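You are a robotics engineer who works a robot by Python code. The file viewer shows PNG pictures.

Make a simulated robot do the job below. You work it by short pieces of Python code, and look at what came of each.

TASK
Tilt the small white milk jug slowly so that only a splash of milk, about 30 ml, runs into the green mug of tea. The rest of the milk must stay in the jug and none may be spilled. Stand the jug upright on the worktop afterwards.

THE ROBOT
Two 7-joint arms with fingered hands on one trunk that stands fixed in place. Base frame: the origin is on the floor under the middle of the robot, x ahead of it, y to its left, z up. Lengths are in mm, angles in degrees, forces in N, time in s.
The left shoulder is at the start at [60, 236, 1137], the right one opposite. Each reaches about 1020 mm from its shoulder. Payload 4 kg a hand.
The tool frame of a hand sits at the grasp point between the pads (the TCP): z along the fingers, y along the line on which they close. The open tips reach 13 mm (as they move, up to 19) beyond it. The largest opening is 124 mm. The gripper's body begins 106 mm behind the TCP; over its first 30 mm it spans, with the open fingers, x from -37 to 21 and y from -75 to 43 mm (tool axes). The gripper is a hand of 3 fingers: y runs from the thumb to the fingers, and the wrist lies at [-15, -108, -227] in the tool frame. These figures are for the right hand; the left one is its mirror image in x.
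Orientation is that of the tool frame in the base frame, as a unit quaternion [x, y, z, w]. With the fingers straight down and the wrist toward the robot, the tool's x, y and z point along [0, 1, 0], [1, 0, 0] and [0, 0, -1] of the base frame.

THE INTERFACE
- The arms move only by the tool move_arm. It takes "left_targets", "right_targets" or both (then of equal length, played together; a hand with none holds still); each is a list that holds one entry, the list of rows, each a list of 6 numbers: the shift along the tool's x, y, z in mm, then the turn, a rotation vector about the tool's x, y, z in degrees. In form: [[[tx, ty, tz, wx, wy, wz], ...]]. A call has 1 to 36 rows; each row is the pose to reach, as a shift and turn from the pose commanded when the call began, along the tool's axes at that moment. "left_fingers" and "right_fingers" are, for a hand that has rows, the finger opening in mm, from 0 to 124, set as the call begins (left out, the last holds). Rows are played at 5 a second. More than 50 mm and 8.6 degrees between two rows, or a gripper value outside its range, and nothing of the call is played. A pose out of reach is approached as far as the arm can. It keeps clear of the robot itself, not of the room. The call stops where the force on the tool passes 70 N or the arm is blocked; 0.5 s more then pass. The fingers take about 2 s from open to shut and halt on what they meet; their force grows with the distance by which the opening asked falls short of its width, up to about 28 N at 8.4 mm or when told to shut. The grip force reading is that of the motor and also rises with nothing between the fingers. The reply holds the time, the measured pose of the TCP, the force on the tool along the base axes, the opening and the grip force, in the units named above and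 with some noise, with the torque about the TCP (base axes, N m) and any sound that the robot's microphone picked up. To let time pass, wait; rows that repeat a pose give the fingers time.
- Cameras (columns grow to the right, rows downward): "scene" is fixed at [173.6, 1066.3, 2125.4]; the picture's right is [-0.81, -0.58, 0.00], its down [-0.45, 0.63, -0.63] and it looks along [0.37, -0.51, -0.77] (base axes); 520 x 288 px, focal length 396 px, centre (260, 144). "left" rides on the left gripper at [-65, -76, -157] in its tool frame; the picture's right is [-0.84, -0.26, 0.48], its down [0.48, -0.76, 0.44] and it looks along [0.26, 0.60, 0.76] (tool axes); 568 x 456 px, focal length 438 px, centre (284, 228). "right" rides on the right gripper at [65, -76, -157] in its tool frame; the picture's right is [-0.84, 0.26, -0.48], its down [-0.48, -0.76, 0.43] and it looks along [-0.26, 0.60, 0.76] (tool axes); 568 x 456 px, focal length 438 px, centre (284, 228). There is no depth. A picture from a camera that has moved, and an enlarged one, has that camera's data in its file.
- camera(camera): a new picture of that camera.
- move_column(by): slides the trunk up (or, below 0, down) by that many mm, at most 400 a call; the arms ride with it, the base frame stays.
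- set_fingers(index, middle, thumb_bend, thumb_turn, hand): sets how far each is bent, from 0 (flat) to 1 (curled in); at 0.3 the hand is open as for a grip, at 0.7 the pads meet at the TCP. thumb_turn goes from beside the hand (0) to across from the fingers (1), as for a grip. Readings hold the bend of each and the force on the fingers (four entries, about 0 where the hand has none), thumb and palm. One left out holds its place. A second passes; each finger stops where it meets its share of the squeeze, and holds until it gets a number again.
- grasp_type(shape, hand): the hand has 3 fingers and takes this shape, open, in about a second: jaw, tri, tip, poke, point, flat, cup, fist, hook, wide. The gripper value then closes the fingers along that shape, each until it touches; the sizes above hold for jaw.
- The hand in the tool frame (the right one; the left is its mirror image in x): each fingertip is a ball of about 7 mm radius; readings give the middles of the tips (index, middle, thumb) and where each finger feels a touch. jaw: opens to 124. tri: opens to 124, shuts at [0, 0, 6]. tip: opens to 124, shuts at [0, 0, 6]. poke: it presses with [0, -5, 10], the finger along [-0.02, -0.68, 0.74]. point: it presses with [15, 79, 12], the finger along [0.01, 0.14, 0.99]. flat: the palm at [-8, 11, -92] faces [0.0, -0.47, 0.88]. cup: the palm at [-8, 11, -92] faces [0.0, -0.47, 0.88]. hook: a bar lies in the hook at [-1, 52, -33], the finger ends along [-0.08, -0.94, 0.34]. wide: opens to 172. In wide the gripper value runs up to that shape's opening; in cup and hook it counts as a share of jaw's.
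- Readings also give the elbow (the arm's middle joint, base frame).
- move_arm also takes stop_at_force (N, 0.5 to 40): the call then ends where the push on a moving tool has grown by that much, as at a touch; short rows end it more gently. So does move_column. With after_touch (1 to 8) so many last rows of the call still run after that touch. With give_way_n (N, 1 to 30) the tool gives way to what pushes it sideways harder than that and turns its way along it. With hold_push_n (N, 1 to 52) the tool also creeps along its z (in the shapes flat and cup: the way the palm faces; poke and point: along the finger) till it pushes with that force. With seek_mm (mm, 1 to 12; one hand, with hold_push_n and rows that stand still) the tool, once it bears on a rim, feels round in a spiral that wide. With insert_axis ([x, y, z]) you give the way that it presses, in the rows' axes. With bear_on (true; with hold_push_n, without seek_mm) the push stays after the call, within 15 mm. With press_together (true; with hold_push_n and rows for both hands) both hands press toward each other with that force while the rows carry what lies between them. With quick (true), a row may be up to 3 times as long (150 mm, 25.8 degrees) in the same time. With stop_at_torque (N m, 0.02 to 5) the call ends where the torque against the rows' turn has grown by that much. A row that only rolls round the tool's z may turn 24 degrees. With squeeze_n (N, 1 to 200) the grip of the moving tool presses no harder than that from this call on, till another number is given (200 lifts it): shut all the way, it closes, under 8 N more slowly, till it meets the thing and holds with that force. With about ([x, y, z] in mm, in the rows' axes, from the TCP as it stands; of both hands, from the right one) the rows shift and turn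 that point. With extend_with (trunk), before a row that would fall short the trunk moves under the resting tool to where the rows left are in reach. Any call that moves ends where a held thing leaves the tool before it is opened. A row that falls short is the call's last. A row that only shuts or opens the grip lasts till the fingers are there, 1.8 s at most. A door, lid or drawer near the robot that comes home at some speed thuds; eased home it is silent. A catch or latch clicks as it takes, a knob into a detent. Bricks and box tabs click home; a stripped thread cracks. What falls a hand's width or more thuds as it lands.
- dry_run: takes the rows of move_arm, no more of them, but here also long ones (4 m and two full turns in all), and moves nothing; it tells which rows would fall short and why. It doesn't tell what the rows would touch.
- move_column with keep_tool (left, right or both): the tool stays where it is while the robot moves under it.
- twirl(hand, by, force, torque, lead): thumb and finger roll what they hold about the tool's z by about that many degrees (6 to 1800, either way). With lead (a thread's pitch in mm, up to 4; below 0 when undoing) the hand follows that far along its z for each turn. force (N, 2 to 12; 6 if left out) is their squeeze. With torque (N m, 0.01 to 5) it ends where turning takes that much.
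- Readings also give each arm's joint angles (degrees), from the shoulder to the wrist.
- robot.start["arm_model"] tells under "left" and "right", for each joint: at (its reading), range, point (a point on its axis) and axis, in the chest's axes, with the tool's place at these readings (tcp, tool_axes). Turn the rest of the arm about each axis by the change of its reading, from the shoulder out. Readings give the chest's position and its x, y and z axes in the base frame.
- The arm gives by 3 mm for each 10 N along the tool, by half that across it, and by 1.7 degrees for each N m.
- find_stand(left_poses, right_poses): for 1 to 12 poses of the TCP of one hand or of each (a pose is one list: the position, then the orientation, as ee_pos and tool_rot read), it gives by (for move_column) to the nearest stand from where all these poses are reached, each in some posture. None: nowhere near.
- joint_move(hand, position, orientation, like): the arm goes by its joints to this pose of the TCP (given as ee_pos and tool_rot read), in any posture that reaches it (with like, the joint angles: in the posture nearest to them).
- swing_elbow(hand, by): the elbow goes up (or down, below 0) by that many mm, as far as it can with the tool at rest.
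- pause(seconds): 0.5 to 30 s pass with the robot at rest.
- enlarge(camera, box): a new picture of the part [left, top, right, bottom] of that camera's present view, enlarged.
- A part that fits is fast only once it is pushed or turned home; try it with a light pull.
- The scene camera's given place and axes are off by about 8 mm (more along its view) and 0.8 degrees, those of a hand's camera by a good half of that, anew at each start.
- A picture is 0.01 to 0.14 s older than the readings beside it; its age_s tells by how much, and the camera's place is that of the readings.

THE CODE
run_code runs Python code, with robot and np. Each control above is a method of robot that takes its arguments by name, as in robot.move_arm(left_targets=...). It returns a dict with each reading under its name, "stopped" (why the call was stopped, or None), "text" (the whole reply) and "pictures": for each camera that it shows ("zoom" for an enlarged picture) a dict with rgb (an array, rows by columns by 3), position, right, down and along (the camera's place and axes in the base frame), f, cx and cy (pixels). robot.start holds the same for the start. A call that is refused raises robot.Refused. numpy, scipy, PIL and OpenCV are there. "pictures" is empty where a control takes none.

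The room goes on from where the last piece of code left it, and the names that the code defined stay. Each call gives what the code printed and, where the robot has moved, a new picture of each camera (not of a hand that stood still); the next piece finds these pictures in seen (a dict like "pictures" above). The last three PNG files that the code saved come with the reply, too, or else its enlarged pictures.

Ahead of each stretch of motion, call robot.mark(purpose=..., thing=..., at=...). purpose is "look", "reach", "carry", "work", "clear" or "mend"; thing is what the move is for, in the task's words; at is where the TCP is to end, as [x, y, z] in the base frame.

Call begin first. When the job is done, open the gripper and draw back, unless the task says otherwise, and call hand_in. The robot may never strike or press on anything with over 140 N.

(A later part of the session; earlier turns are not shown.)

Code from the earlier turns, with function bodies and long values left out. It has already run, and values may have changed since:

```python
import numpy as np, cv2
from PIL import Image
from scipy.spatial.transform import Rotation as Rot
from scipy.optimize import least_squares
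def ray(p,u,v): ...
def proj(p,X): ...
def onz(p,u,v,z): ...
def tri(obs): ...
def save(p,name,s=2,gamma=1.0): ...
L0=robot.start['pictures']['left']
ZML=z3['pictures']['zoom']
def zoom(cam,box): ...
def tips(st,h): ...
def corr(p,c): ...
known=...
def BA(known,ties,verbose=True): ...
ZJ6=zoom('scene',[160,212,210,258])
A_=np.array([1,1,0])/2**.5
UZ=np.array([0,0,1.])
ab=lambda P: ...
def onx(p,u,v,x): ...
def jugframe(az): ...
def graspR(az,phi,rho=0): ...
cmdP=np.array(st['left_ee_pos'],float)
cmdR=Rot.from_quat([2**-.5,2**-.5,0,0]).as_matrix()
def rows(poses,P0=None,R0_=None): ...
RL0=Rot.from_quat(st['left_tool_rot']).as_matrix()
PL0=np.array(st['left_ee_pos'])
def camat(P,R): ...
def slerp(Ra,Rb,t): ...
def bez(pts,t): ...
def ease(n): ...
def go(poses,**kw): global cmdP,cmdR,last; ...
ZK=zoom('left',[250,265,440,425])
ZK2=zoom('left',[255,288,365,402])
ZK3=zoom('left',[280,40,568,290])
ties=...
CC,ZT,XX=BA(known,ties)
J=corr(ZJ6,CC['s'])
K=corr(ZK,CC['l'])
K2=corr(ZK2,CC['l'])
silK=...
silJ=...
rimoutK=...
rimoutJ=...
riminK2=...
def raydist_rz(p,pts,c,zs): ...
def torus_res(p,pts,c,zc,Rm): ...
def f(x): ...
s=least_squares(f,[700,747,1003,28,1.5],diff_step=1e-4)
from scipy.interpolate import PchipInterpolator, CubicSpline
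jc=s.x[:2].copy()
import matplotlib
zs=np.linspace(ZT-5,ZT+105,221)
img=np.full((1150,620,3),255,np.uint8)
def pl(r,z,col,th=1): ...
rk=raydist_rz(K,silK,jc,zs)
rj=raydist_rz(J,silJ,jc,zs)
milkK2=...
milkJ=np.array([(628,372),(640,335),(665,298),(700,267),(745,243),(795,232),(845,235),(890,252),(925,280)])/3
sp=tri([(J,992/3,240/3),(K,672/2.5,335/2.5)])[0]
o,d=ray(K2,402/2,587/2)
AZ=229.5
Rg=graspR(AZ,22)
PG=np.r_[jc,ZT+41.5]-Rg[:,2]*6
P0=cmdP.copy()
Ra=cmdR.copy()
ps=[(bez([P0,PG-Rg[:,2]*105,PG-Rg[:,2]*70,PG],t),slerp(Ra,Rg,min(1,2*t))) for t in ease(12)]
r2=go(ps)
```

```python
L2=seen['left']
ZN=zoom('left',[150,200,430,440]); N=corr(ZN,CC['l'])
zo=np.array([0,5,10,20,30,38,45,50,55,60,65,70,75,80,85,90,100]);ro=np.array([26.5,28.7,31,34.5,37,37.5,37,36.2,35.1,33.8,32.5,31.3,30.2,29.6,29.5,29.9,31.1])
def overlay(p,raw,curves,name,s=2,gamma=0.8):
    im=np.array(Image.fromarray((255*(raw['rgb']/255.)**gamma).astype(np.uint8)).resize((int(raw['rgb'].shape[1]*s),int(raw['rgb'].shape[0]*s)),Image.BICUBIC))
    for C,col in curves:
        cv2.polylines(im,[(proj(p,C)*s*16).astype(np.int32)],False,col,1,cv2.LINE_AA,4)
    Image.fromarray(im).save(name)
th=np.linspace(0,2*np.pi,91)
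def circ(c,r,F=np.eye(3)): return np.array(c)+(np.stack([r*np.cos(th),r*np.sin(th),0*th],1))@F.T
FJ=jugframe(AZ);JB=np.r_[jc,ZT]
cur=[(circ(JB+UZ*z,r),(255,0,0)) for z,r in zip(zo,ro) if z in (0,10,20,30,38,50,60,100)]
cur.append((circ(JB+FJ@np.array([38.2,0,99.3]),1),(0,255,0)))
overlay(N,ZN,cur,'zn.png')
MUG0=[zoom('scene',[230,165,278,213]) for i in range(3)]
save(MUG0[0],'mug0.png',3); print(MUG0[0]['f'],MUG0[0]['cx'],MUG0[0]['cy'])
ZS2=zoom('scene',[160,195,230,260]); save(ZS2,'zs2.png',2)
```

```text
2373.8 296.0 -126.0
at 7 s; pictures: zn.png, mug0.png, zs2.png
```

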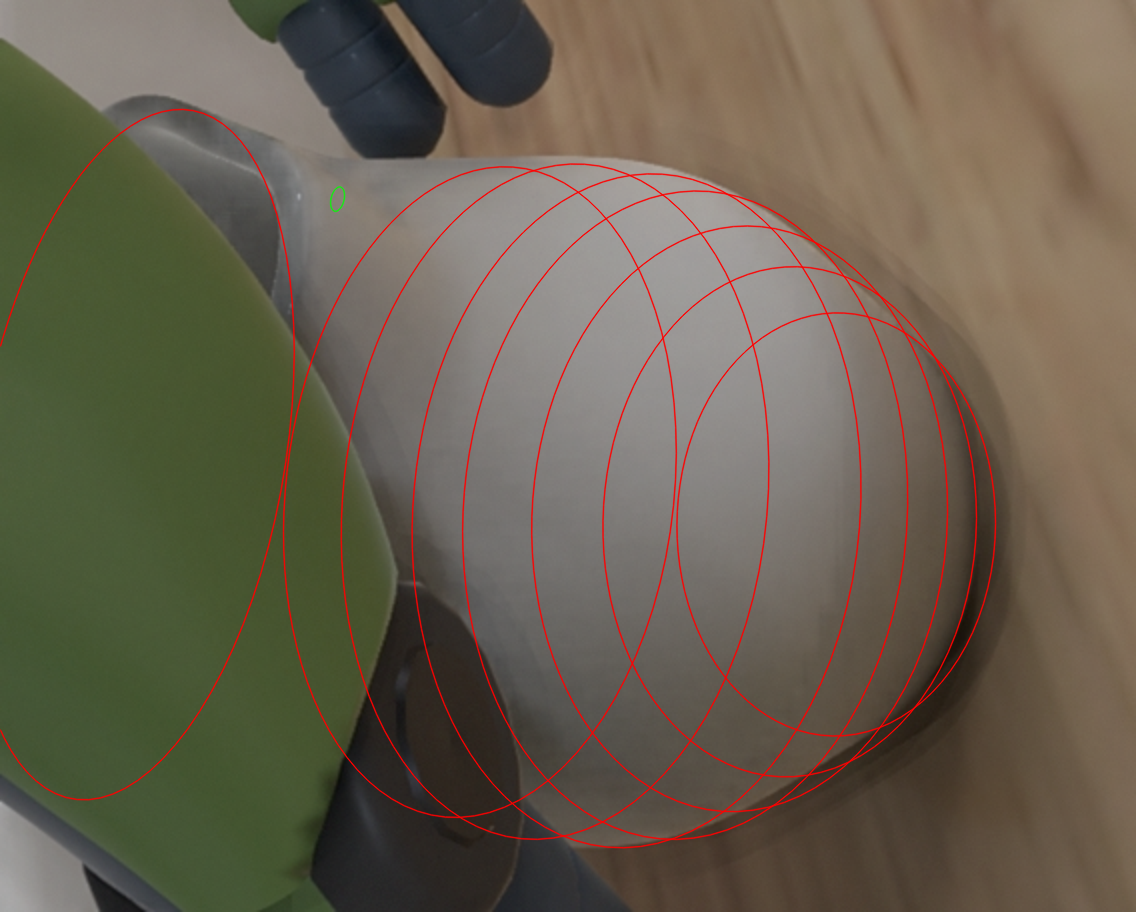

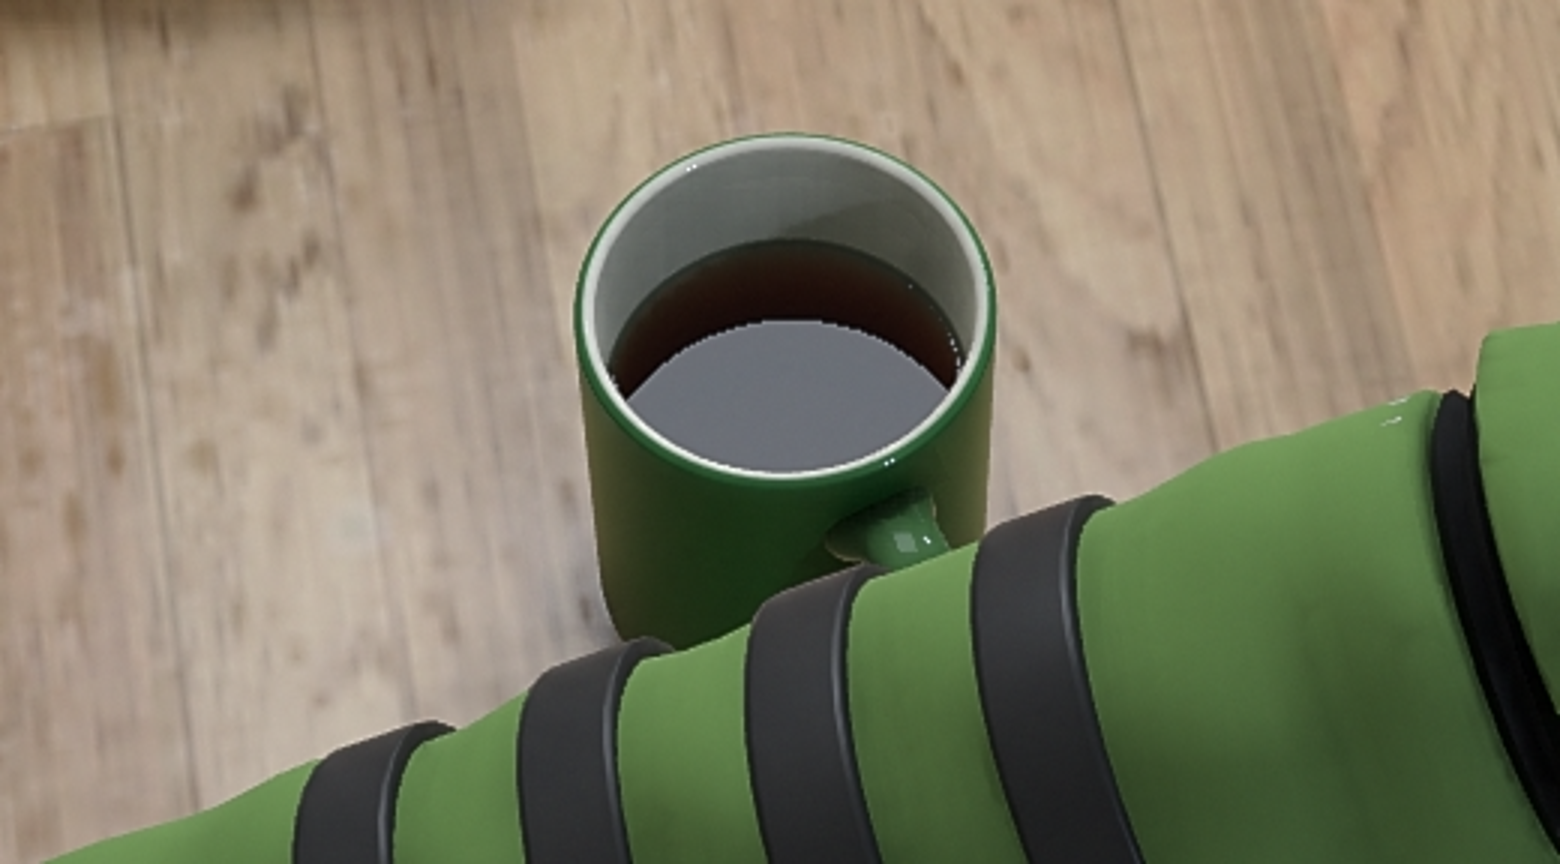

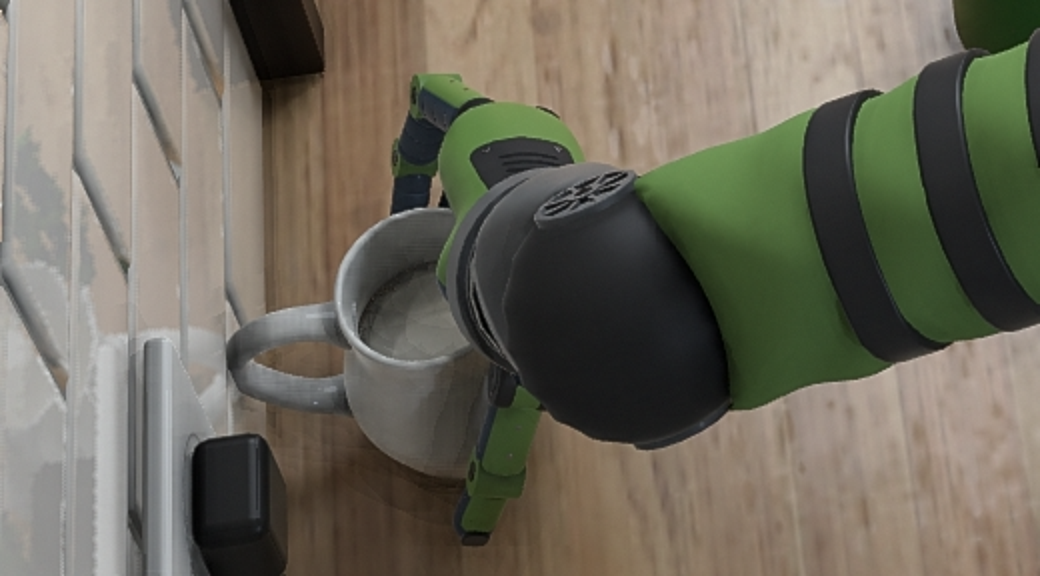

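```python
ZO=zoom('left',[200,0,568,300]); save(ZO,'zo.png',2,0.8)
save(ZN,'zn.png',2,0.7)
ZP=zoom('left',[165,215,260,310]); save(ZP,'zp.png',2,0.5)
```

```text
at 7 s; pictures: zo.png, zn.png, zp.png
```

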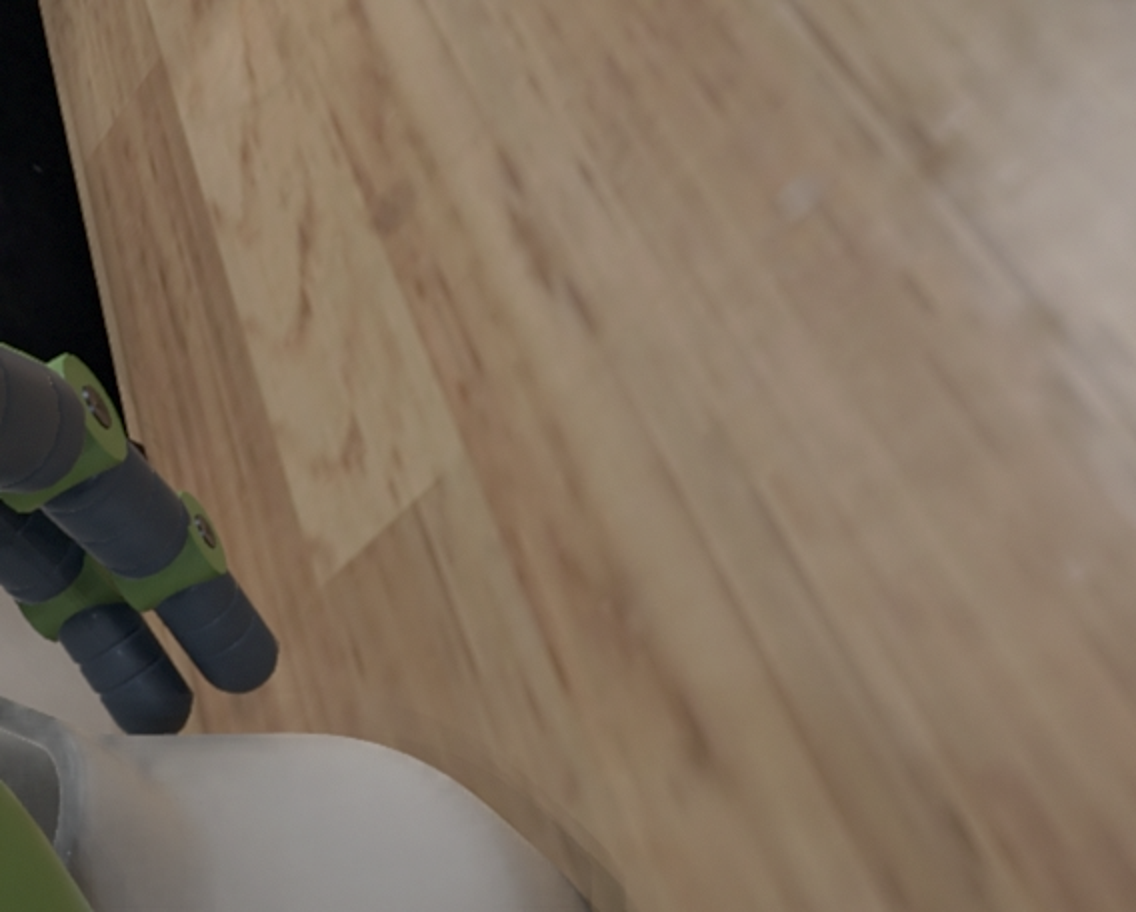

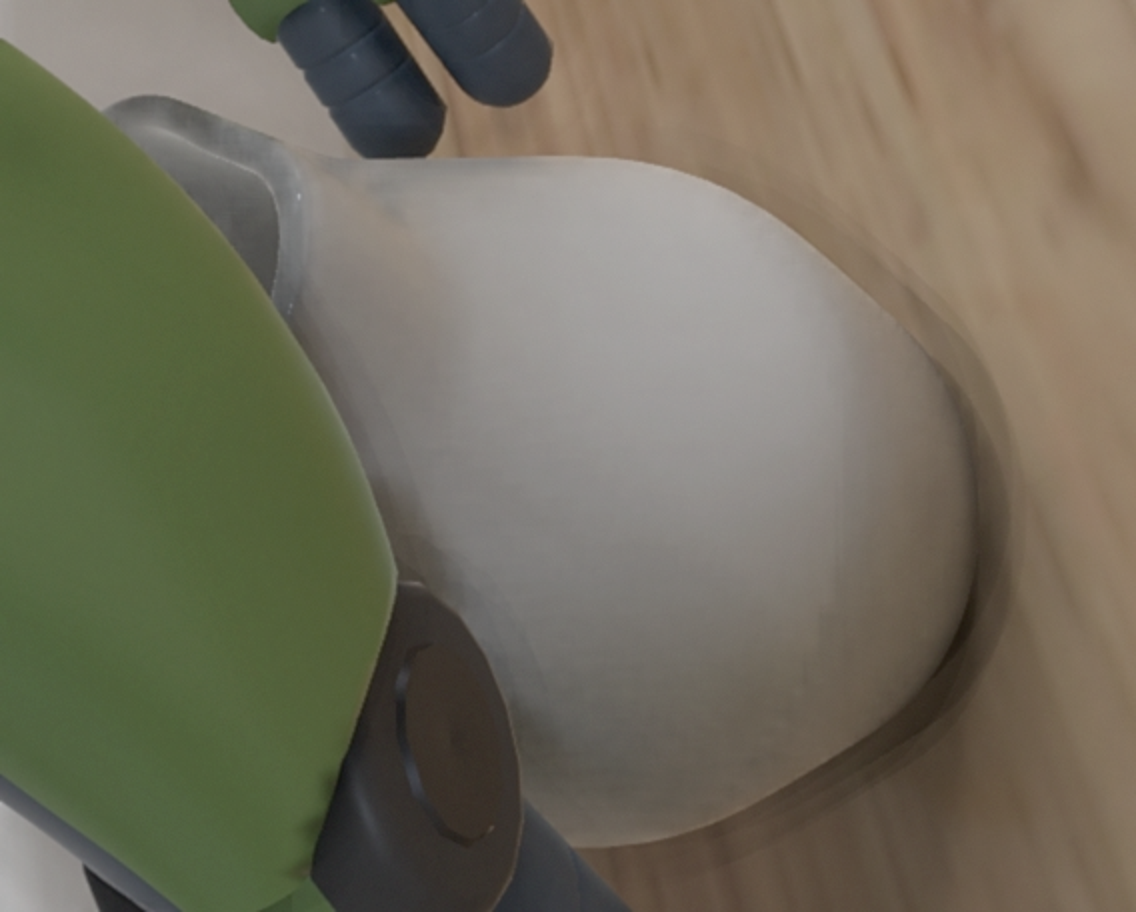

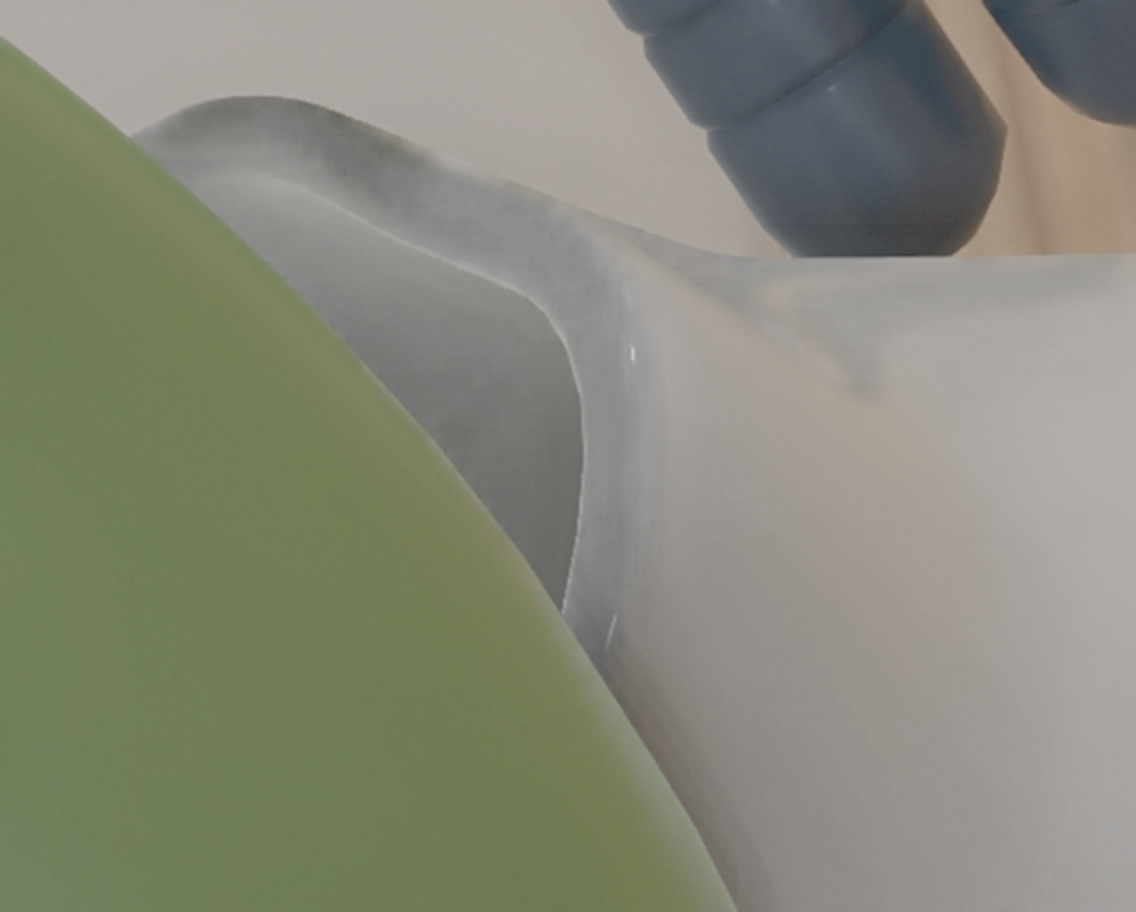

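```python
ties[23][1].append(('l',ZO,321,585,2));ties[26][1].append(('l',ZO,799,196,2));ties[27][1].append(('l',ZO,391,211,2));ties[29][1].append(('l',ZO,162,58,2))
ties.append(('f',[('s',ZJ6,991,243,3),('l',ZK,668,338,2.5),('l',ZP,580,300,2)]))
silN=np.array([(400,158),(480,157),(560,155),(620,158),(680,171),(740,196),(800,239),(860,289),(915,342),(955,400),(972,460),(977,530),(971,600),(950,655),(910,705),(850,748),(780,791),(720,822),(660,841),(600,848)])/2
rimN=np.array([(150,125),(200,103),(250,96),(300,101)])/2
views={id(ZK):0,id(ZK2):0,id(ZK3):0,id(ZO):1,id(ZN):1,id(ZP):1}
kn=np.array([0,8,18,28,38,48,58,68,78,88,99.])
def BA2():
    X0=[tri([(corr(p,CC[c]),u/s,v/s) for c,p,u,v,s in o])[0] for t,o in ties]
    def unpack(x):
        return dict(C={'s':x[0:6],'l':x[6:12],'r':x[12:18]},zb=x[18],zt=x[19],V=x[20:38].reshape(3,6),c=x[38:40],H=x[40],Rm=x[41],tw=x[42],zm=x[43],rm=x[44],prof=x[45:56],X=x[56:].reshape(-1,3))
    def f(x):
        m=unpack(x);cache={}
        def cam(c,p):
            if id(p) not in cache:
                cc=m['C'][c].copy()
                if c=='l': cc=cc+m['V'][views.get(id(p),2)]
                cache[id(p)]=corr(p,cc)
            return cache[id(p)]
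        r=[x[0:3]/np.array([6,6,10]),x[3:6]/0.6,x[6:9]/3,x[9:12]/0.4,x[12:15]/3,x[15:18]/0.4,(m['V']/np.array([.6,.6,.6,.15,.15,.15])).ravel()]
        for c,p,u,v,s,P in known:
            q=cam(c,p); d=np.linalg.norm(P-q['position']); r.append((proj(q,P)[0]-np.array([u,v])/s)*d/p['f']/1.2)
        for (t,o),P in zip(ties,m['X']):
            for c,p,u,v,s in o:
                q=cam(c,p); d=np.linalg.norm(P-q['position']); r.append((proj(q,P)[0]-np.array([u,v])/s)*d/p['f']/0.6)
            if t=='b': r.append([(P[2]-m['zb'])/0.7])
            if t=='t': r.append([(P[2]-m['zt'])/0.3])
        h=np.linspace(0.5,85,170);cs=CubicSpline(kn,m['prof']);pr=cs(h)
        for c,p,pts in (('l',ZK,silK),('s',ZJ6,silJ),('l',ZN,silN)):
            r.append((raydist_rz(cam(c,p),pts,m['c'],m['zt']+h)-pr).min(1)/0.4)
        for c,p,pts in (('l',ZK,rimoutK),('s',ZJ6,rimoutJ),('l',ZP,rimN),('l',ZK2,riminK2)):
            r.append((torus_res(cam(c,p),pts,m['c'],m['zt']+m['H'],m['Rm'])-m['tw'])/0.3)
        for c,p,pts,sg in (('l',ZK2,milkK2,.3),('s',ZJ6,milkJ,.8)):
            r.append((raydist_rz(cam(c,p),pts,m['c'],np.array([m['zt']+m['zm']]))[:,0]-m['rm'])/sg)
        r.append(np.diff(m['prof'],3)/1.0); r.append([(m['prof'][-1]-m['Rm']-m['tw'])/0.3])
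        return np.concatenate(r)
    x0=np.r_[CC['s'],CC['l'],CC['r'],948,ZT+1,np.zeros(18),jc,99.5,29.5,1.5,64,28.7,np.interp(kn,zo,ro),np.ravel(X0)]
    s=least_squares(f,x0,loss='soft_l1',x_scale='jac',max_nfev=40)
    print('cost',s.cost,len(s.fun),np.abs(s.fun).max())
    return unpack(s.x)
import time;t0=time.time()
M=BA2();print(time.time()-t0)
for k,v in M.items():
    if k=='C': print({a:b.round(2) for a,b in v.items()})
    elif k!='X': print(k,np.round(v,2))
sp=M['X'][-1];v=sp[:2]-M['c'];print('spout',sp,np.hypot(*v),np.degrees(np.arctan2(v[1],v[0]))%360,sp[2]-M['zt'],'mug',M['X'][22])
Rm_=Rot.from_quat(r2['left_tool_rot']).as_matrix()
print('belly centre in tool',Rm_.T@(np.r_[M['c'],M['zt']+39]-r2['left_ee_pos']))
```

```text
cost 41.71156986615676 385 1.9461791714393595
58.52724075317383
{'s': array([-0.51, -2.08, -2.99, -0.65, -0.08,  0.08]), 'l': array([ 0.73,  0.08, -2.57,  0.06,  0.08, -0.2 ]), 'r': array([ 1.58, -0.74,  2.25, -0.27, -0.09, -0.4 ])}
zb 950.95
zt 913.02
V [[-0.51 -0.02 -0.12  0.06 -0.08  0.04]
 [ 0.48 -0.05  0.58  0.05  0.03 -0.08]
 [ 0.04  0.07 -0.51 -0.12  0.05  0.01]]
c [696.68 747.02]
H 99.1
Rm 29.69
tw 1.1
zm 63.49
rm 28.69
prof [26.73 29.92 33.23 36.25 37.39 36.09 33.72 31.35 29.8  29.56 30.78]
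spout [ 670.84148155  718.61009522 1013.56719489] 38.40013088568837 227.70777991390142 100.54732638129258 mug [ 620.36791049  481.88593306 1005.67272959]
belly centre in tool [-0.93479103  0.94544205  4.56641214]
at 7 s; pictures: none, as the robot has not moved
```

```python
CC=M['C'];ZT=M['zt'];jc=M['c'];AZJ=227.8
r3=go([(cmdP,cmdR)],left_fingers=0)
ZN3=zoom('left',[150,200,430,440]); save(ZN3,'zn.png',2,0.7)
ZS3=zoom('scene',[160,195,230,260]); save(ZS3,'zs2.png',2)
```

```text
stopped None | err [0.3 0.3 1.6] [-0.29 -0.48  0.03]
time: 9.0
left_ee_pos: [696.2, 747.4, 957.8]
left_tool_rot: [0.891, 0.412, 0.176, -0.076]
left_contact_force: [-1.4, -0.2, 1.7]
left_mean force: [-0.19, -0.26, 0.11]
left_ft_torque: [-0.1, -0.15, -0.03]
left_finger_gap: 83.0
left_grip_force: 28.1
left_shape: jaw
left_bend: [0.46, 0.46, 0.41, 1.0]
left_finger forces: [15.1, 9.2, 0.0, 0.0, 26.4, 0.0]
left_fingertips: [[-8.7, 43.5, 4.8], [9.1, 43.8, 4.5], [1.3, -44.2, 8.1]]
left_touch: [[-7.3, 39.8, 6.0], [8.0, 40.0, 5.9], [-1.6, -25.3, -16.0]]
left_joint angles: [39.5, 48.8, -10.0, 50.2, 39.9, 51.5, -116.4]
left_elbow: [307.8, 514.3, 1282.2]
left joints allow a turn about the tool's z of: [20.0, -50.0]
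trunk travel left (down, up): [-500.0, 90.0]
chest position: [1.8, 1.4, 1137.1]
chest axes: [[1.0, 0.0, -0.0017], [0.0, 1.0, -0.0013], [0.0017, 0.0013, 1.0]]
at 9 s; pictures: scene, left, zn.png, zs2.png
```

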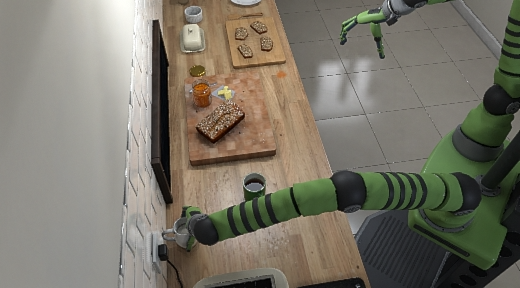

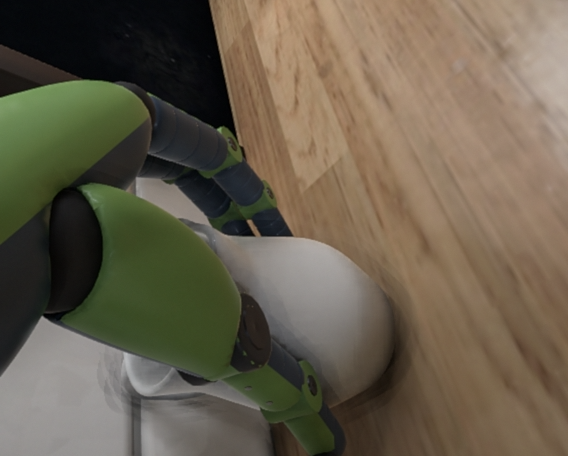

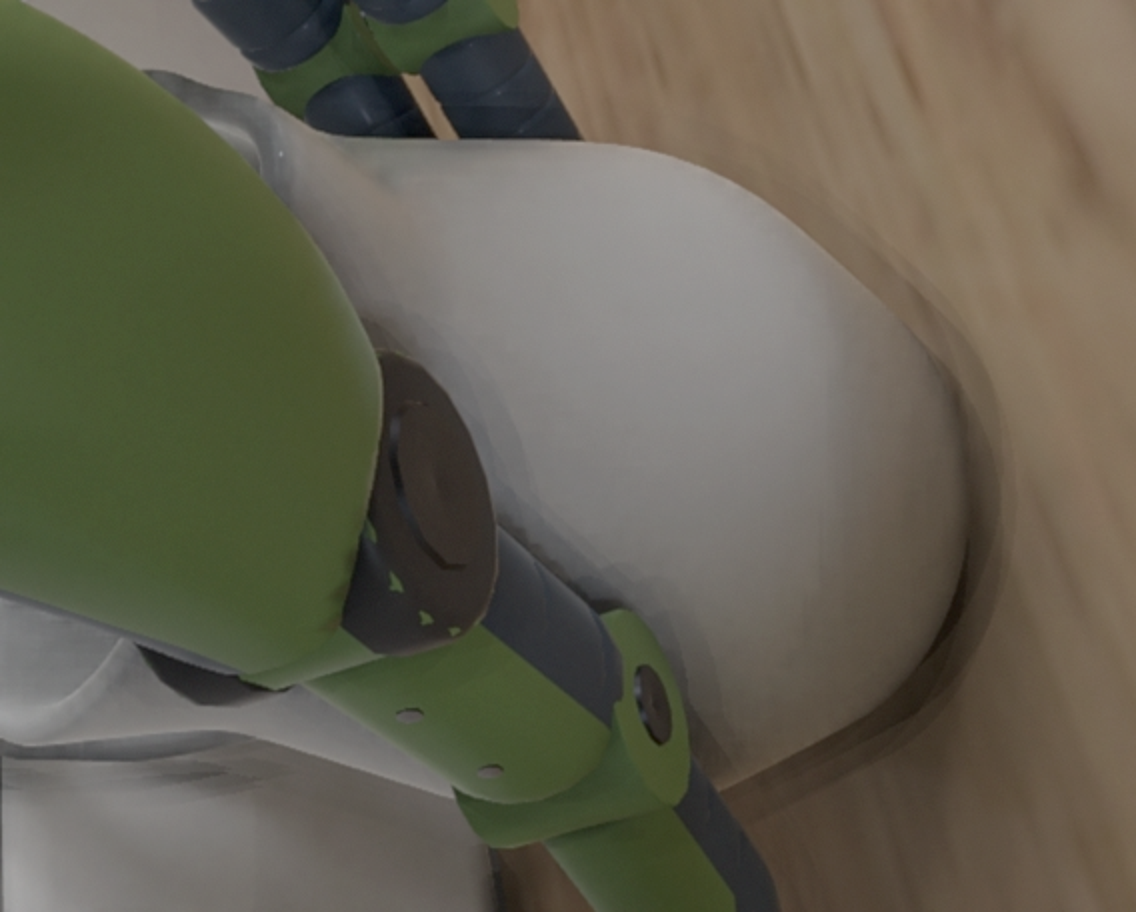

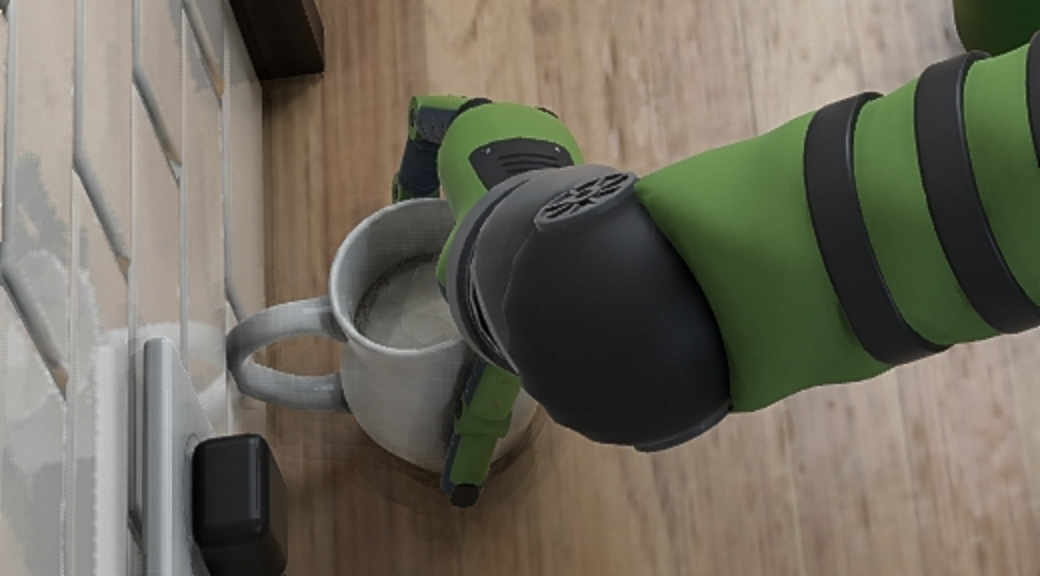

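```python
robot.mark(purpose='carry',thing='small white milk jug',at=[650.,540.,1040.])
P0=cmdP.copy()
ps=[(bez([P0,P0+UZ*9,P0+UZ*16-A_*5],t),cmdR) for t in ease(6)]
r4=go(ps)
ZN4=zoom('left',[150,200,430,440]); save(ZN4,'zn.png',2,0.7)
ZS4=zoom('scene',[160,205,215,255]); save(ZS4,'zs2.png',3,0.8)
```

```text
stopped None | err [-2.2  0.5  1. ] [ 0.01  0.05 -0.12]
time: 10.7
left_ee_pos: [690.2, 744.0, 973.2]
left_tool_rot: [0.892, 0.41, 0.173, -0.08]
left_contact_force: [-0.2, 0.3, -4.1]
left_ft_torque: [-0.02, 0.05, 0.02]
left_finger_gap: 82.3
left_grip_force: 28.2
left_shape: jaw
left_bend: [0.46, 0.46, 0.42, 0.99]
left_finger forces: [15.0, 8.7, 0.0, 0.1, 26.3, 0.1]
left_fingertips: [[-8.7, 43.5, 4.8], [9.1, 43.8, 4.5], [0.8, -44.7, 6.9]]
left_touch: [[-7.2, 40.3, 6.3], [8.5, 38.8, 6.3], [-2.7, -26.7, -16.3]]
left_joint angles: [38.6, 46.4, -10.4, 52.5, 39.1, 51.5, -115.8]
left_elbow: [301.7, 505.2, 1301.8]
left joints allow a turn about the tool's z of: [20.0, -50.0]
trunk travel left (down, up): [-500.0, 90.0]
chest position: [2.3, 1.8, 1137.0]
chest axes: [[1.0, 0.0, -0.0021], [0.0, 1.0, -0.0017], [0.0021, 0.0017, 1.0]]
at 11 s; pictures: scene, left, zn.png, zs2.png
```

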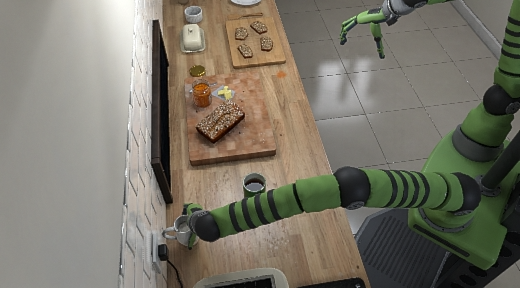

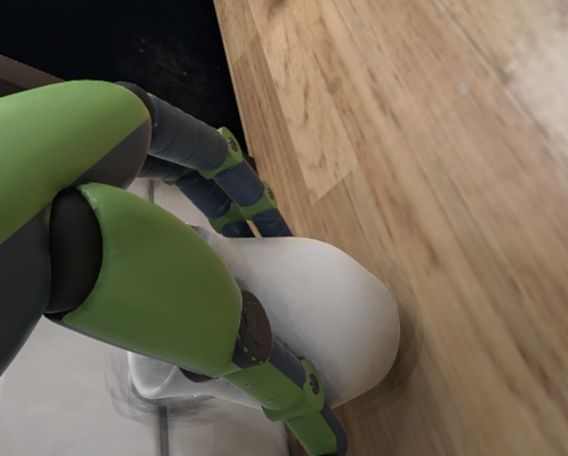

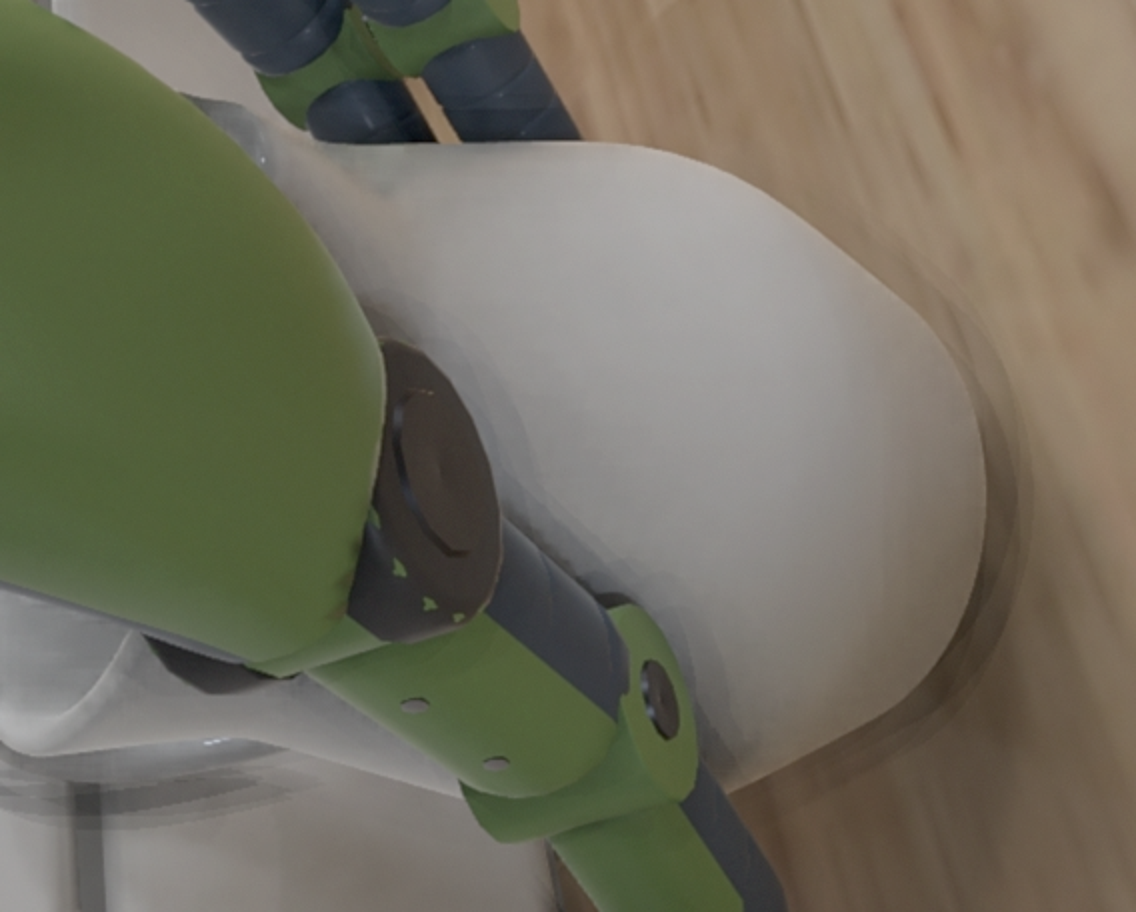

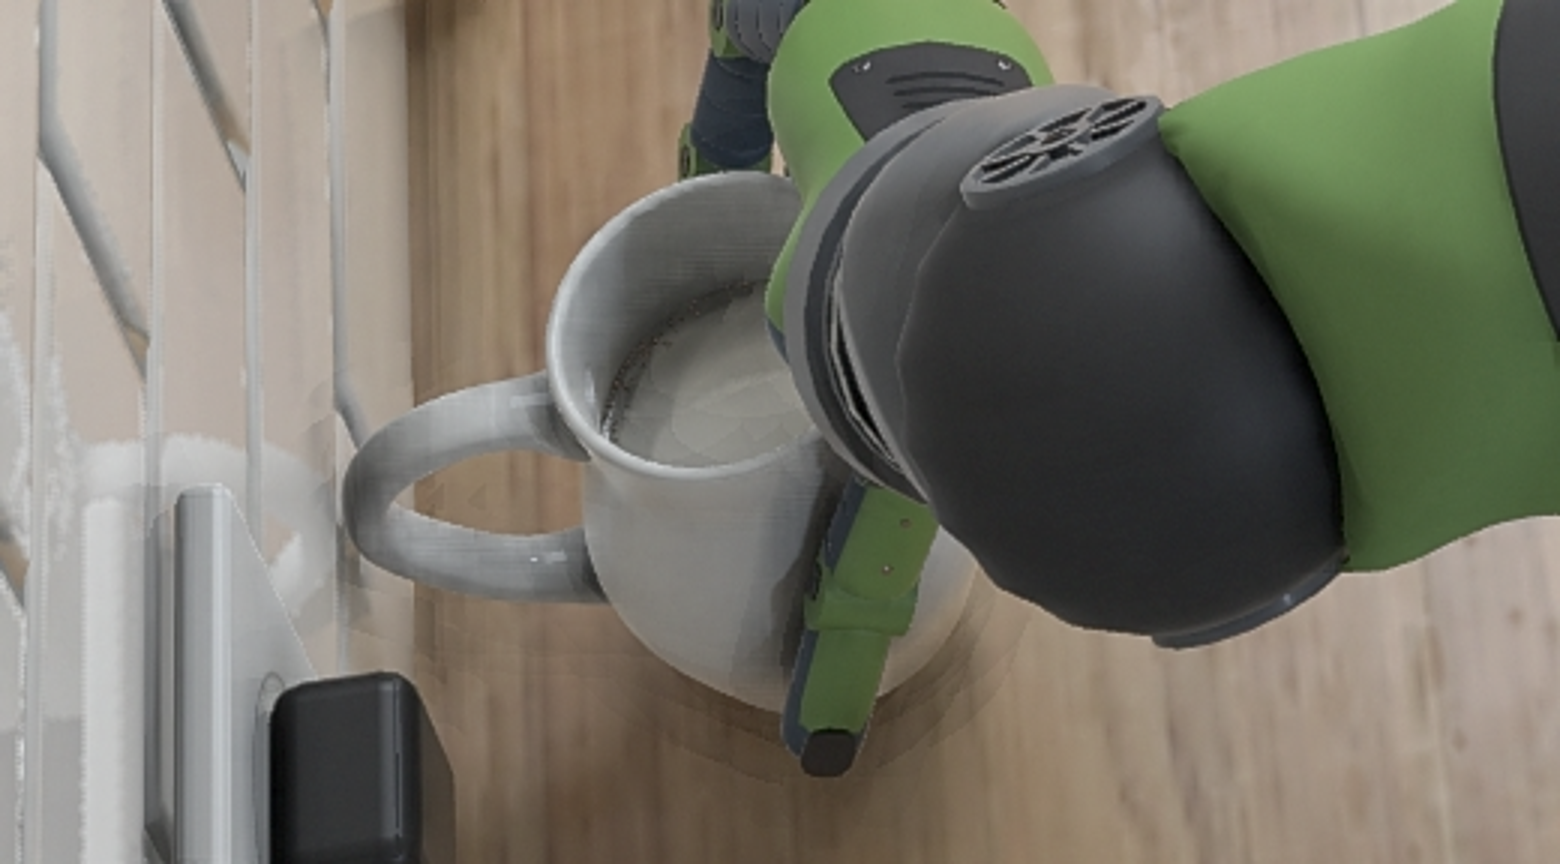

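```python
from scipy.ndimage import map_coordinates, gaussian_filter
PROF=CubicSpline(kn,M['prof']);HJ=M['H'];RM=M['Rm'];TW=M['tw']
def pose(r): return np.array(r['left_ee_pos'],float),Rot.from_quat(r['left_tool_rot']).as_matrix()
def camtool(p):
    # hand camera in the tool frame (nominal mounting + correction)
    q=dict(p);q['position']=RL0.T@(L0['position']-PL0)
    for k in('right','down','along'):q[k]=RL0.T@L0[k]
    return corr(q,CC['l'])
def local(p,O,F):
    q=dict(p);q['position']=F.T@(p['position']-O)
    for k in('right','down','along'):q[k]=F.T@p[k]
    return q
hh=np.linspace(0.5,97,194);prh=PROF(hh)
def silres(p,pts,O,F): return (raydist_rz(local(p,O,F),pts,[0,0],hh)-prh).min(1)
def rimres(p,pts,O,F): return torus_res(local(p,O,F),pts,[0,0],HJ,RM)-TW
def fitjug(r,hand,scene=(),O0=None,F0=None,pts3=(),wyaw=0.3):
    P,R=pose(r)
    def get(x): return O0+x[:3],F0@Rot.from_rotvec(np.radians(x[3:])).as_matrix()
    def f(x):
        O,F=get(x);res=[[x[5]*wyaw*0.3],x[:5]*0.01]
        for kind,p,pts in hand: res.append((silres if kind=='sil' else rimres)(camtool(p),pts,O,F)/0.25)
        for kind,p,pts in scene: res.append((silres if kind=='sil' else rimres)(corr(p,CC['s']),pts,P+R@O,R@F)/0.8)
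        for c,p,uv,X in pts3:
            q=camtool(p) if c=='l' else corr(p,CC['s']);W=O+F@X if c=='l' else P+R@(O+F@X)
            res.append((proj(q,W)[0]-uv)*np.linalg.norm(W-q['position'])/p['f']/0.7)
        return np.concatenate(res)
    s=least_squares(f,np.zeros(6),loss='soft_l1',diff_step=None,x_scale=1.0)
    O,F=get(s.x);print('d',s.x.round(2),'rms',s.fun.std().round(2))
    Fb=R@F;print('base',(P+R@O).round(1),'axis',Fb[:,2].round(3),'tilt',np.degrees(np.arccos(Fb[2,2])).round(2),'lip tool',(O+F@LIP).round(1),'lip',(P+R@(O+F@LIP)).round(1))
    return O,F
LIP=np.array([38.4,0,100.3])
P2,R2=pose(r2);O2=R2.T@(np.r_[jc,ZT]-P2);F2=R2.T@jugframe(AZJ)
print('before grip');O2f,F2f=fitjug(r2,[('sil',ZN,silN),('rim',ZP,rimN)],[('sil',ZJ6,silJ),('rim',ZJ6,rimoutJ)],O2,F2)
sil3=np.array([(380,138),(460,140),(540,141),(600,143),(660,154),(720,176),(780,217),(840,268),(900,322),(945,385),(964,450),(968,520),(960,590),(935,650),(890,697),(830,735),(760,772),(440,792),(380,772),(320,753)])/2
print('gripped');O3,F3=fitjug(r3,[('sil',ZN3,sil3)],[('rim',ZS3,np.array([(430,198),(400,201),(365,218),(340,248),(330,280),(335,312),(355,340),(385,353),(420,355)])/2),('sil',ZS3,np.array([(345,385),(356,422),(385,452),(420,470)])/2)],O2,F2)
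sil4=np.array([(380,144),(460,143),(540,142),(600,142),(660,150),(720,170),(780,204),(840,250),(900,297),(945,350),(975,420),(986,500),(979,580),(955,645),(910,695),(850,731),(780,768),(440,789),(380,772),(320,756)])/2
print('lifted');O4,F4=fitjug(r4,[('sil',ZN4,sil4),('rim',ZN4,np.array([(10,745),(50,755),(90,752)])/2)],[('rim',ZS4,np.array([(760,171),(710,173),(660,189),(610,220),(570,268),(549,320),(547,370),(565,425),(600,461),(650,478),(700,481)])/3),('sil',ZS4,np.array([(588,540),(605,600),(650,652),(710,688),(770,711),(900,685),(950,625)])/3)],O2,F2)
```

```text
before grip
d [1.18 0.54 0.14 0.53 0.49 0.01] rms 0.84
base [697.8 747.5 913.3] axis [-0.013 -0.     1.   ] tilt 0.72 lip tool [-13.3  -0.4 -66.5] lip [ 670.8  719.1 1013.3]
gripped
d [ 1.79  2.73  2.7  -1.89 -0.06 -0.  ] rms 1.03
base [701.5 747.6 912.4] axis [ 0.02  -0.019  1.   ] tilt 1.6 lip tool [-11.8   6.1 -63.9] lip [ 677.7  717.2 1012.7]
lifted
d [-1.46  2.49  2.24 -1.57 -3.37  0.  ] rms 1.23
base [692.9 742.1 927. ] axis [0.064 0.022 0.998] tilt 3.87 lip tool [ -8.8   5.5 -64.1] lip [ 673.5  716.  1029.3]
at 11 s; pictures: none, as the robot has not moved
```

```python
# mug model from the scene and the start picture of the hand camera
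MS=corr(MUG0[0],CC['s']);ML=corr(ZML,CC['l']+M['V'][2])
mo_s=np.array([(574,315),(583,262),(610,213),(660,167),(720,141),(785,131),(850,140),(910,167),(960,210),(988,260),(997,310)])/3
mi_s=np.array([(596,315),(606,365),(635,415),(685,453),(745,471),(800,473),(860,459),(915,428),(955,385),(978,325)])/3
mo_l=np.array([(131,185),(138,145),(160,108),(200,74),(240,58),(275,54),(315,62),(350,85),(370,115)])
mi_l=np.array([(143,190),(150,220),(170,246),(200,260),(235,263),(275,256),(315,236),(345,203),(360,170),(363,140)])
tea_s=np.array([(612,360),(635,312),(670,277),(720,251),(785,239),(850,248),(900,272),(940,312),(963,352)])/3
tea_l=np.array([(175,215),(178,190),(190,160),(212,133),(245,113),(285,106),(320,110),(348,123)])
def f(x):
    c=x[:2]
    return np.r_[torus_res(MS,mo_s,c,x[2],x[3])-x[4],torus_res(MS,mi_s,c,x[2],x[3])-x[4],torus_res(ML,mo_l,c,x[2],x[3])-x[4],torus_res(ML,mi_l,c,x[2],x[3])-x[4],
      raydist_rz(MS,tea_s,c,np.array([x[5]]))[:,0]-x[6],raydist_rz(ML,tea_l,c,np.array([x[5]]))[:,0]-x[6]]
s=least_squares(f,[620.4,481.9,1005,38,2,975,36],diff_step=1e-4);print('mug',s.x.round(2),s.fun.std().round(2))
MUG=s.x.copy();MC=np.array([MUG[0],MUG[1],MUG[2]+MUG[4]])
# capacity of the tilted jug
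g=np.arange(-42,42,0.6)+0.3;gz=np.arange(4,101,0.5)+0.25
Xg,Yg,Zg=np.meshgrid(g,g,gz,indexing='ij');ang=np.arctan2(Yg,Xg)
wall=np.interp(Zg,[0,65,99],[3.7,3.7,2.6])
rin=PROF(np.minimum(Zg,99))-wall+8.7*np.exp(-(ang/0.36)**2)*np.clip((Zg-72)/28,0,1)**1.6
ins=np.hypot(Xg,Yg)<rin;PX,PZ=Xg[ins],Zg[ins];dv=0.6*0.6*0.5/1000
V0=(PZ<M['zm']).sum()*dv;print('V0',V0)
def cap(t,ls=38.0,lz=101.3):
    c,n=np.cos(np.radians(t)),np.sin(np.radians(t));return ((PZ-lz)*c-(PX-ls)*n<0).sum()*dv
for t in range(34,64,2): print(t,round(V0-cap(t),1),round(V0-cap(t,28.5,100.2),1))
```

```text
mug [ 620.54  483.03 1006.94   37.83    1.79  979.57   34.4 ] 0.41
V0 178.21728
34 -28.8 -42.3
36 -23.5 -38.6
38 -17.8 -34.6
40 -11.2 -30.1
42 -4.3 -25.3
44 3.3 -19.8
46 11.6 -13.8
48 20.3 -6.9
50 29.9 0.2
52 39.9 8.1
54 50.3 16.5
56 61.3 25.4
58 72.7 35.0
60 84.3 45.1
62 95.7 55.8
at 11 s; pictures: none, as the robot has not moved
```

```python
AZP=230.
FP=jugframe(AZP);sP,lP=FP[:,0],FP[:,1]
OJ,FJt=O4,F4
def toolpose(back,up,theta,side=0.):
    F=FP@Rot.from_euler('y',theta,degrees=True).as_matrix()
    R=F@FJt.T;lip=MC-sP*back+UZ*up+lP*side
    return lip-R@(OJ+FJt@LIP),R
surf=np.concatenate([circ([0,0,z],PROF(z)) for z in np.arange(0,100,2.)]);an=np.arctan2(surf[:,1],surf[:,0])
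surf[:,:2]*=(1+8.7*np.exp(-(an/0.36)**2)*np.clip((surf[:,2]-72)/28,0,1)**1.6/np.hypot(surf[:,0],surf[:,1]))[:,None]
def mugdist(W):
    r=np.hypot(W[:,0]-MC[0],W[:,1]-MC[1]);dr=np.maximum(np.abs(r-MUG[3])-2,0);dz=np.maximum(W[:,2]-MC[2],0);return np.hypot(dr,dz)
handpts=np.array([[-65,-76,-157,25],[-65,-90,-180,25],[-22,55,-50,11],[-15,50,-18,9],[-9,44,5,8],[-3,-25,-85,19],[-3,-32,-58,13],[-20,35,-100,11],[0,0,-120,26],[15,-108,-227,50]])
def clear(P,R):
    W=P+(OJ+surf@FJt.T)@R.T;Hh=P+handpts[:,:3]@R.T
    return round(mugdist(W).min(),1),round(W[:,2].min()-ZT),round((mugdist(Hh)-handpts[:,3]).min(),1),round((Hh[:,2]-handpts[:,3]).min()-ZT)
for b,u,t in ((60,55,20),(35,45,30),(13,34,38),(13,32,41),(13,30,44),(13,28,50),(13,28,58)):
    P,R=toolpose(b,u,t);print(b,u,t,P.round(0),clear(P,R),proj(camat(P,R),[MC,MC-UZ*29]).round(0).tolist())
W1=toolpose(60,55,20)
r=robot.dry_run(left_targets=[rows([W1,toolpose(13,34,38),toolpose(13,28,50),toolpose(13,28,62)])]);print(r['text'])
```

```text
60 55 20 [ 689.  572. 1025.] (np.float64(40.8), 60, np.float64(43.8), 96) [[468.0, 90.0], [556.0, 101.0]]
35 45 30 [ 677.  557. 1024.] (np.float64(22.5), 60, np.float64(26.2), 95) [[377.0, 142.0], [477.0, 134.0]]
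13 34 38 [ 665.  543. 1022.] (np.float64(4.1), 58, np.float64(12.0), 92) [[319.0, 194.0], [416.0, 174.0]]
13 32 41 [ 665.  544. 1023.] (np.float64(5.4), 60, np.float64(11.0), 85) [[310.0, 192.0], [409.0, 168.0]]
13 30 44 [ 666.  544. 1024.] (np.float64(6.6), 62, np.float64(10.0), 77) [[300.0, 190.0], [401.0, 163.0]]
13 28 50 [ 667.  545. 1029.] (np.float64(9.5), 68, np.float64(9.8), 64) [[286.0, 187.0], [389.0, 151.0]]
13 28 58 [ 667.  546. 1038.] (np.float64(15.0), 80, np.float64(11.4), 50) [[275.0, 180.0], [378.0, 133.0]]
every row is in reach
left fingertips at the last pose, as now bent (base frame): [[702.0, 520.0, 1037.0], [702.0, 521.0, 1054.0], [636.0, 580.0, 1041.0]]
at 11 s; pictures: scene
```

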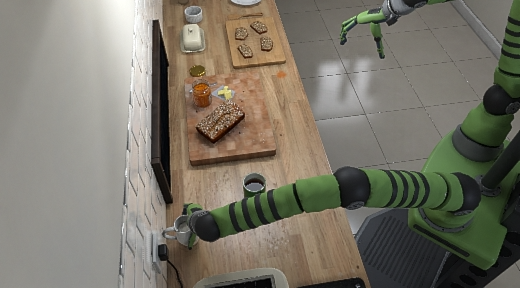

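```python
W1p=(42,50,26);W1=toolpose(*W1p)
print(proj(camat(*W1),circ(MC-UZ*27,35)[::10]).round(0).tolist())
robot.mark(purpose='carry',thing='small white milk jug',at=[float(v) for v in W1[0]])
P0=cmdP.copy();Ra=cmdR.copy()
ps=[(bez([P0,P0+np.array([-10,-22,40]),W1[0]+np.array([8,60,8]),W1[0]],t),slerp(Ra,W1[1],t**1.5)) for t in ease(18)]
print([clear(*p) for p in ps[-8::2]])
r5=go(ps)
ZN5=zoom('left',[150,200,430,440]); save(ZN5,'zn.png',2,0.7)
ZM5=zoom('left',[230,0,568,290]); save(ZM5,'zm.png',2,0.7)
ZS5=zoom('scene',[195,155,275,215]); save(ZS5,'zs2.png',3,0.8)
```

```text
[[425.0, 132.0], [436.0, 199.0], [475.0, 247.0], [540.0, 252.0], [609.0, 183.0], [624.0, 60.0], [566.0, -15.0], [491.0, -2.0], [443.0, 59.0], [425.0, 132.0]]
[(np.float64(85.7), 61, np.float64(67.0), 95), (np.float64(57.2), 63, np.float64(47.8), 97), (np.float64(37.9), 62, np.float64(37.3), 97), (np.float64(28.5), 61, np.float64(32.8), 96)]
stopped None | err [0.3 0.3 2.2] [-0.02 -0.08 -0.05]
time: 15.1
left_ee_pos: [679.9, 561.1, 1027.6]
left_tool_rot: [0.81, 0.394, 0.4, -0.167]
left_contact_force: [-1.2, -0.5, -3.9]
left_ft_torque: [-0.05, 0.04, 0.03]
left_finger_gap: 81.3
left_grip_force: 27.9
left_shape: jaw
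left_bend: [0.46, 0.47, 0.42, 0.99]
left_finger forces: [14.2, 7.8, 0.1, 0.0, 24.0, 0.1]
left_fingertips: [[-7.8, 42.7, 6.2], [8.3, 43.2, 5.2], [0.8, -44.7, 6.9]]
left_touch: [[-6.6, 38.6, 7.4], [7.8, 37.7, 5.8], [-2.1, -25.5, -14.7]]
left_joint angles: [79.6, 41.4, 68.5, 110.9, 37.3, -22.3, -155.4]
left_elbow: [142.8, 577.6, 1319.3]
left joints allow a turn about the tool's z of: [10.0, -160.0]
trunk travel left (down, up): [-500.0, 90.0]
chest position: [1.8, 1.6, 1137.0]
chest axes: [[1.0, 0.0001, -0.0017], [-0.0001, 1.0, -0.0015], [0.0017, 0.0015, 1.0]]
at 15 s; pictures: scene, left, zn.png, zm.png, zs2.png
```

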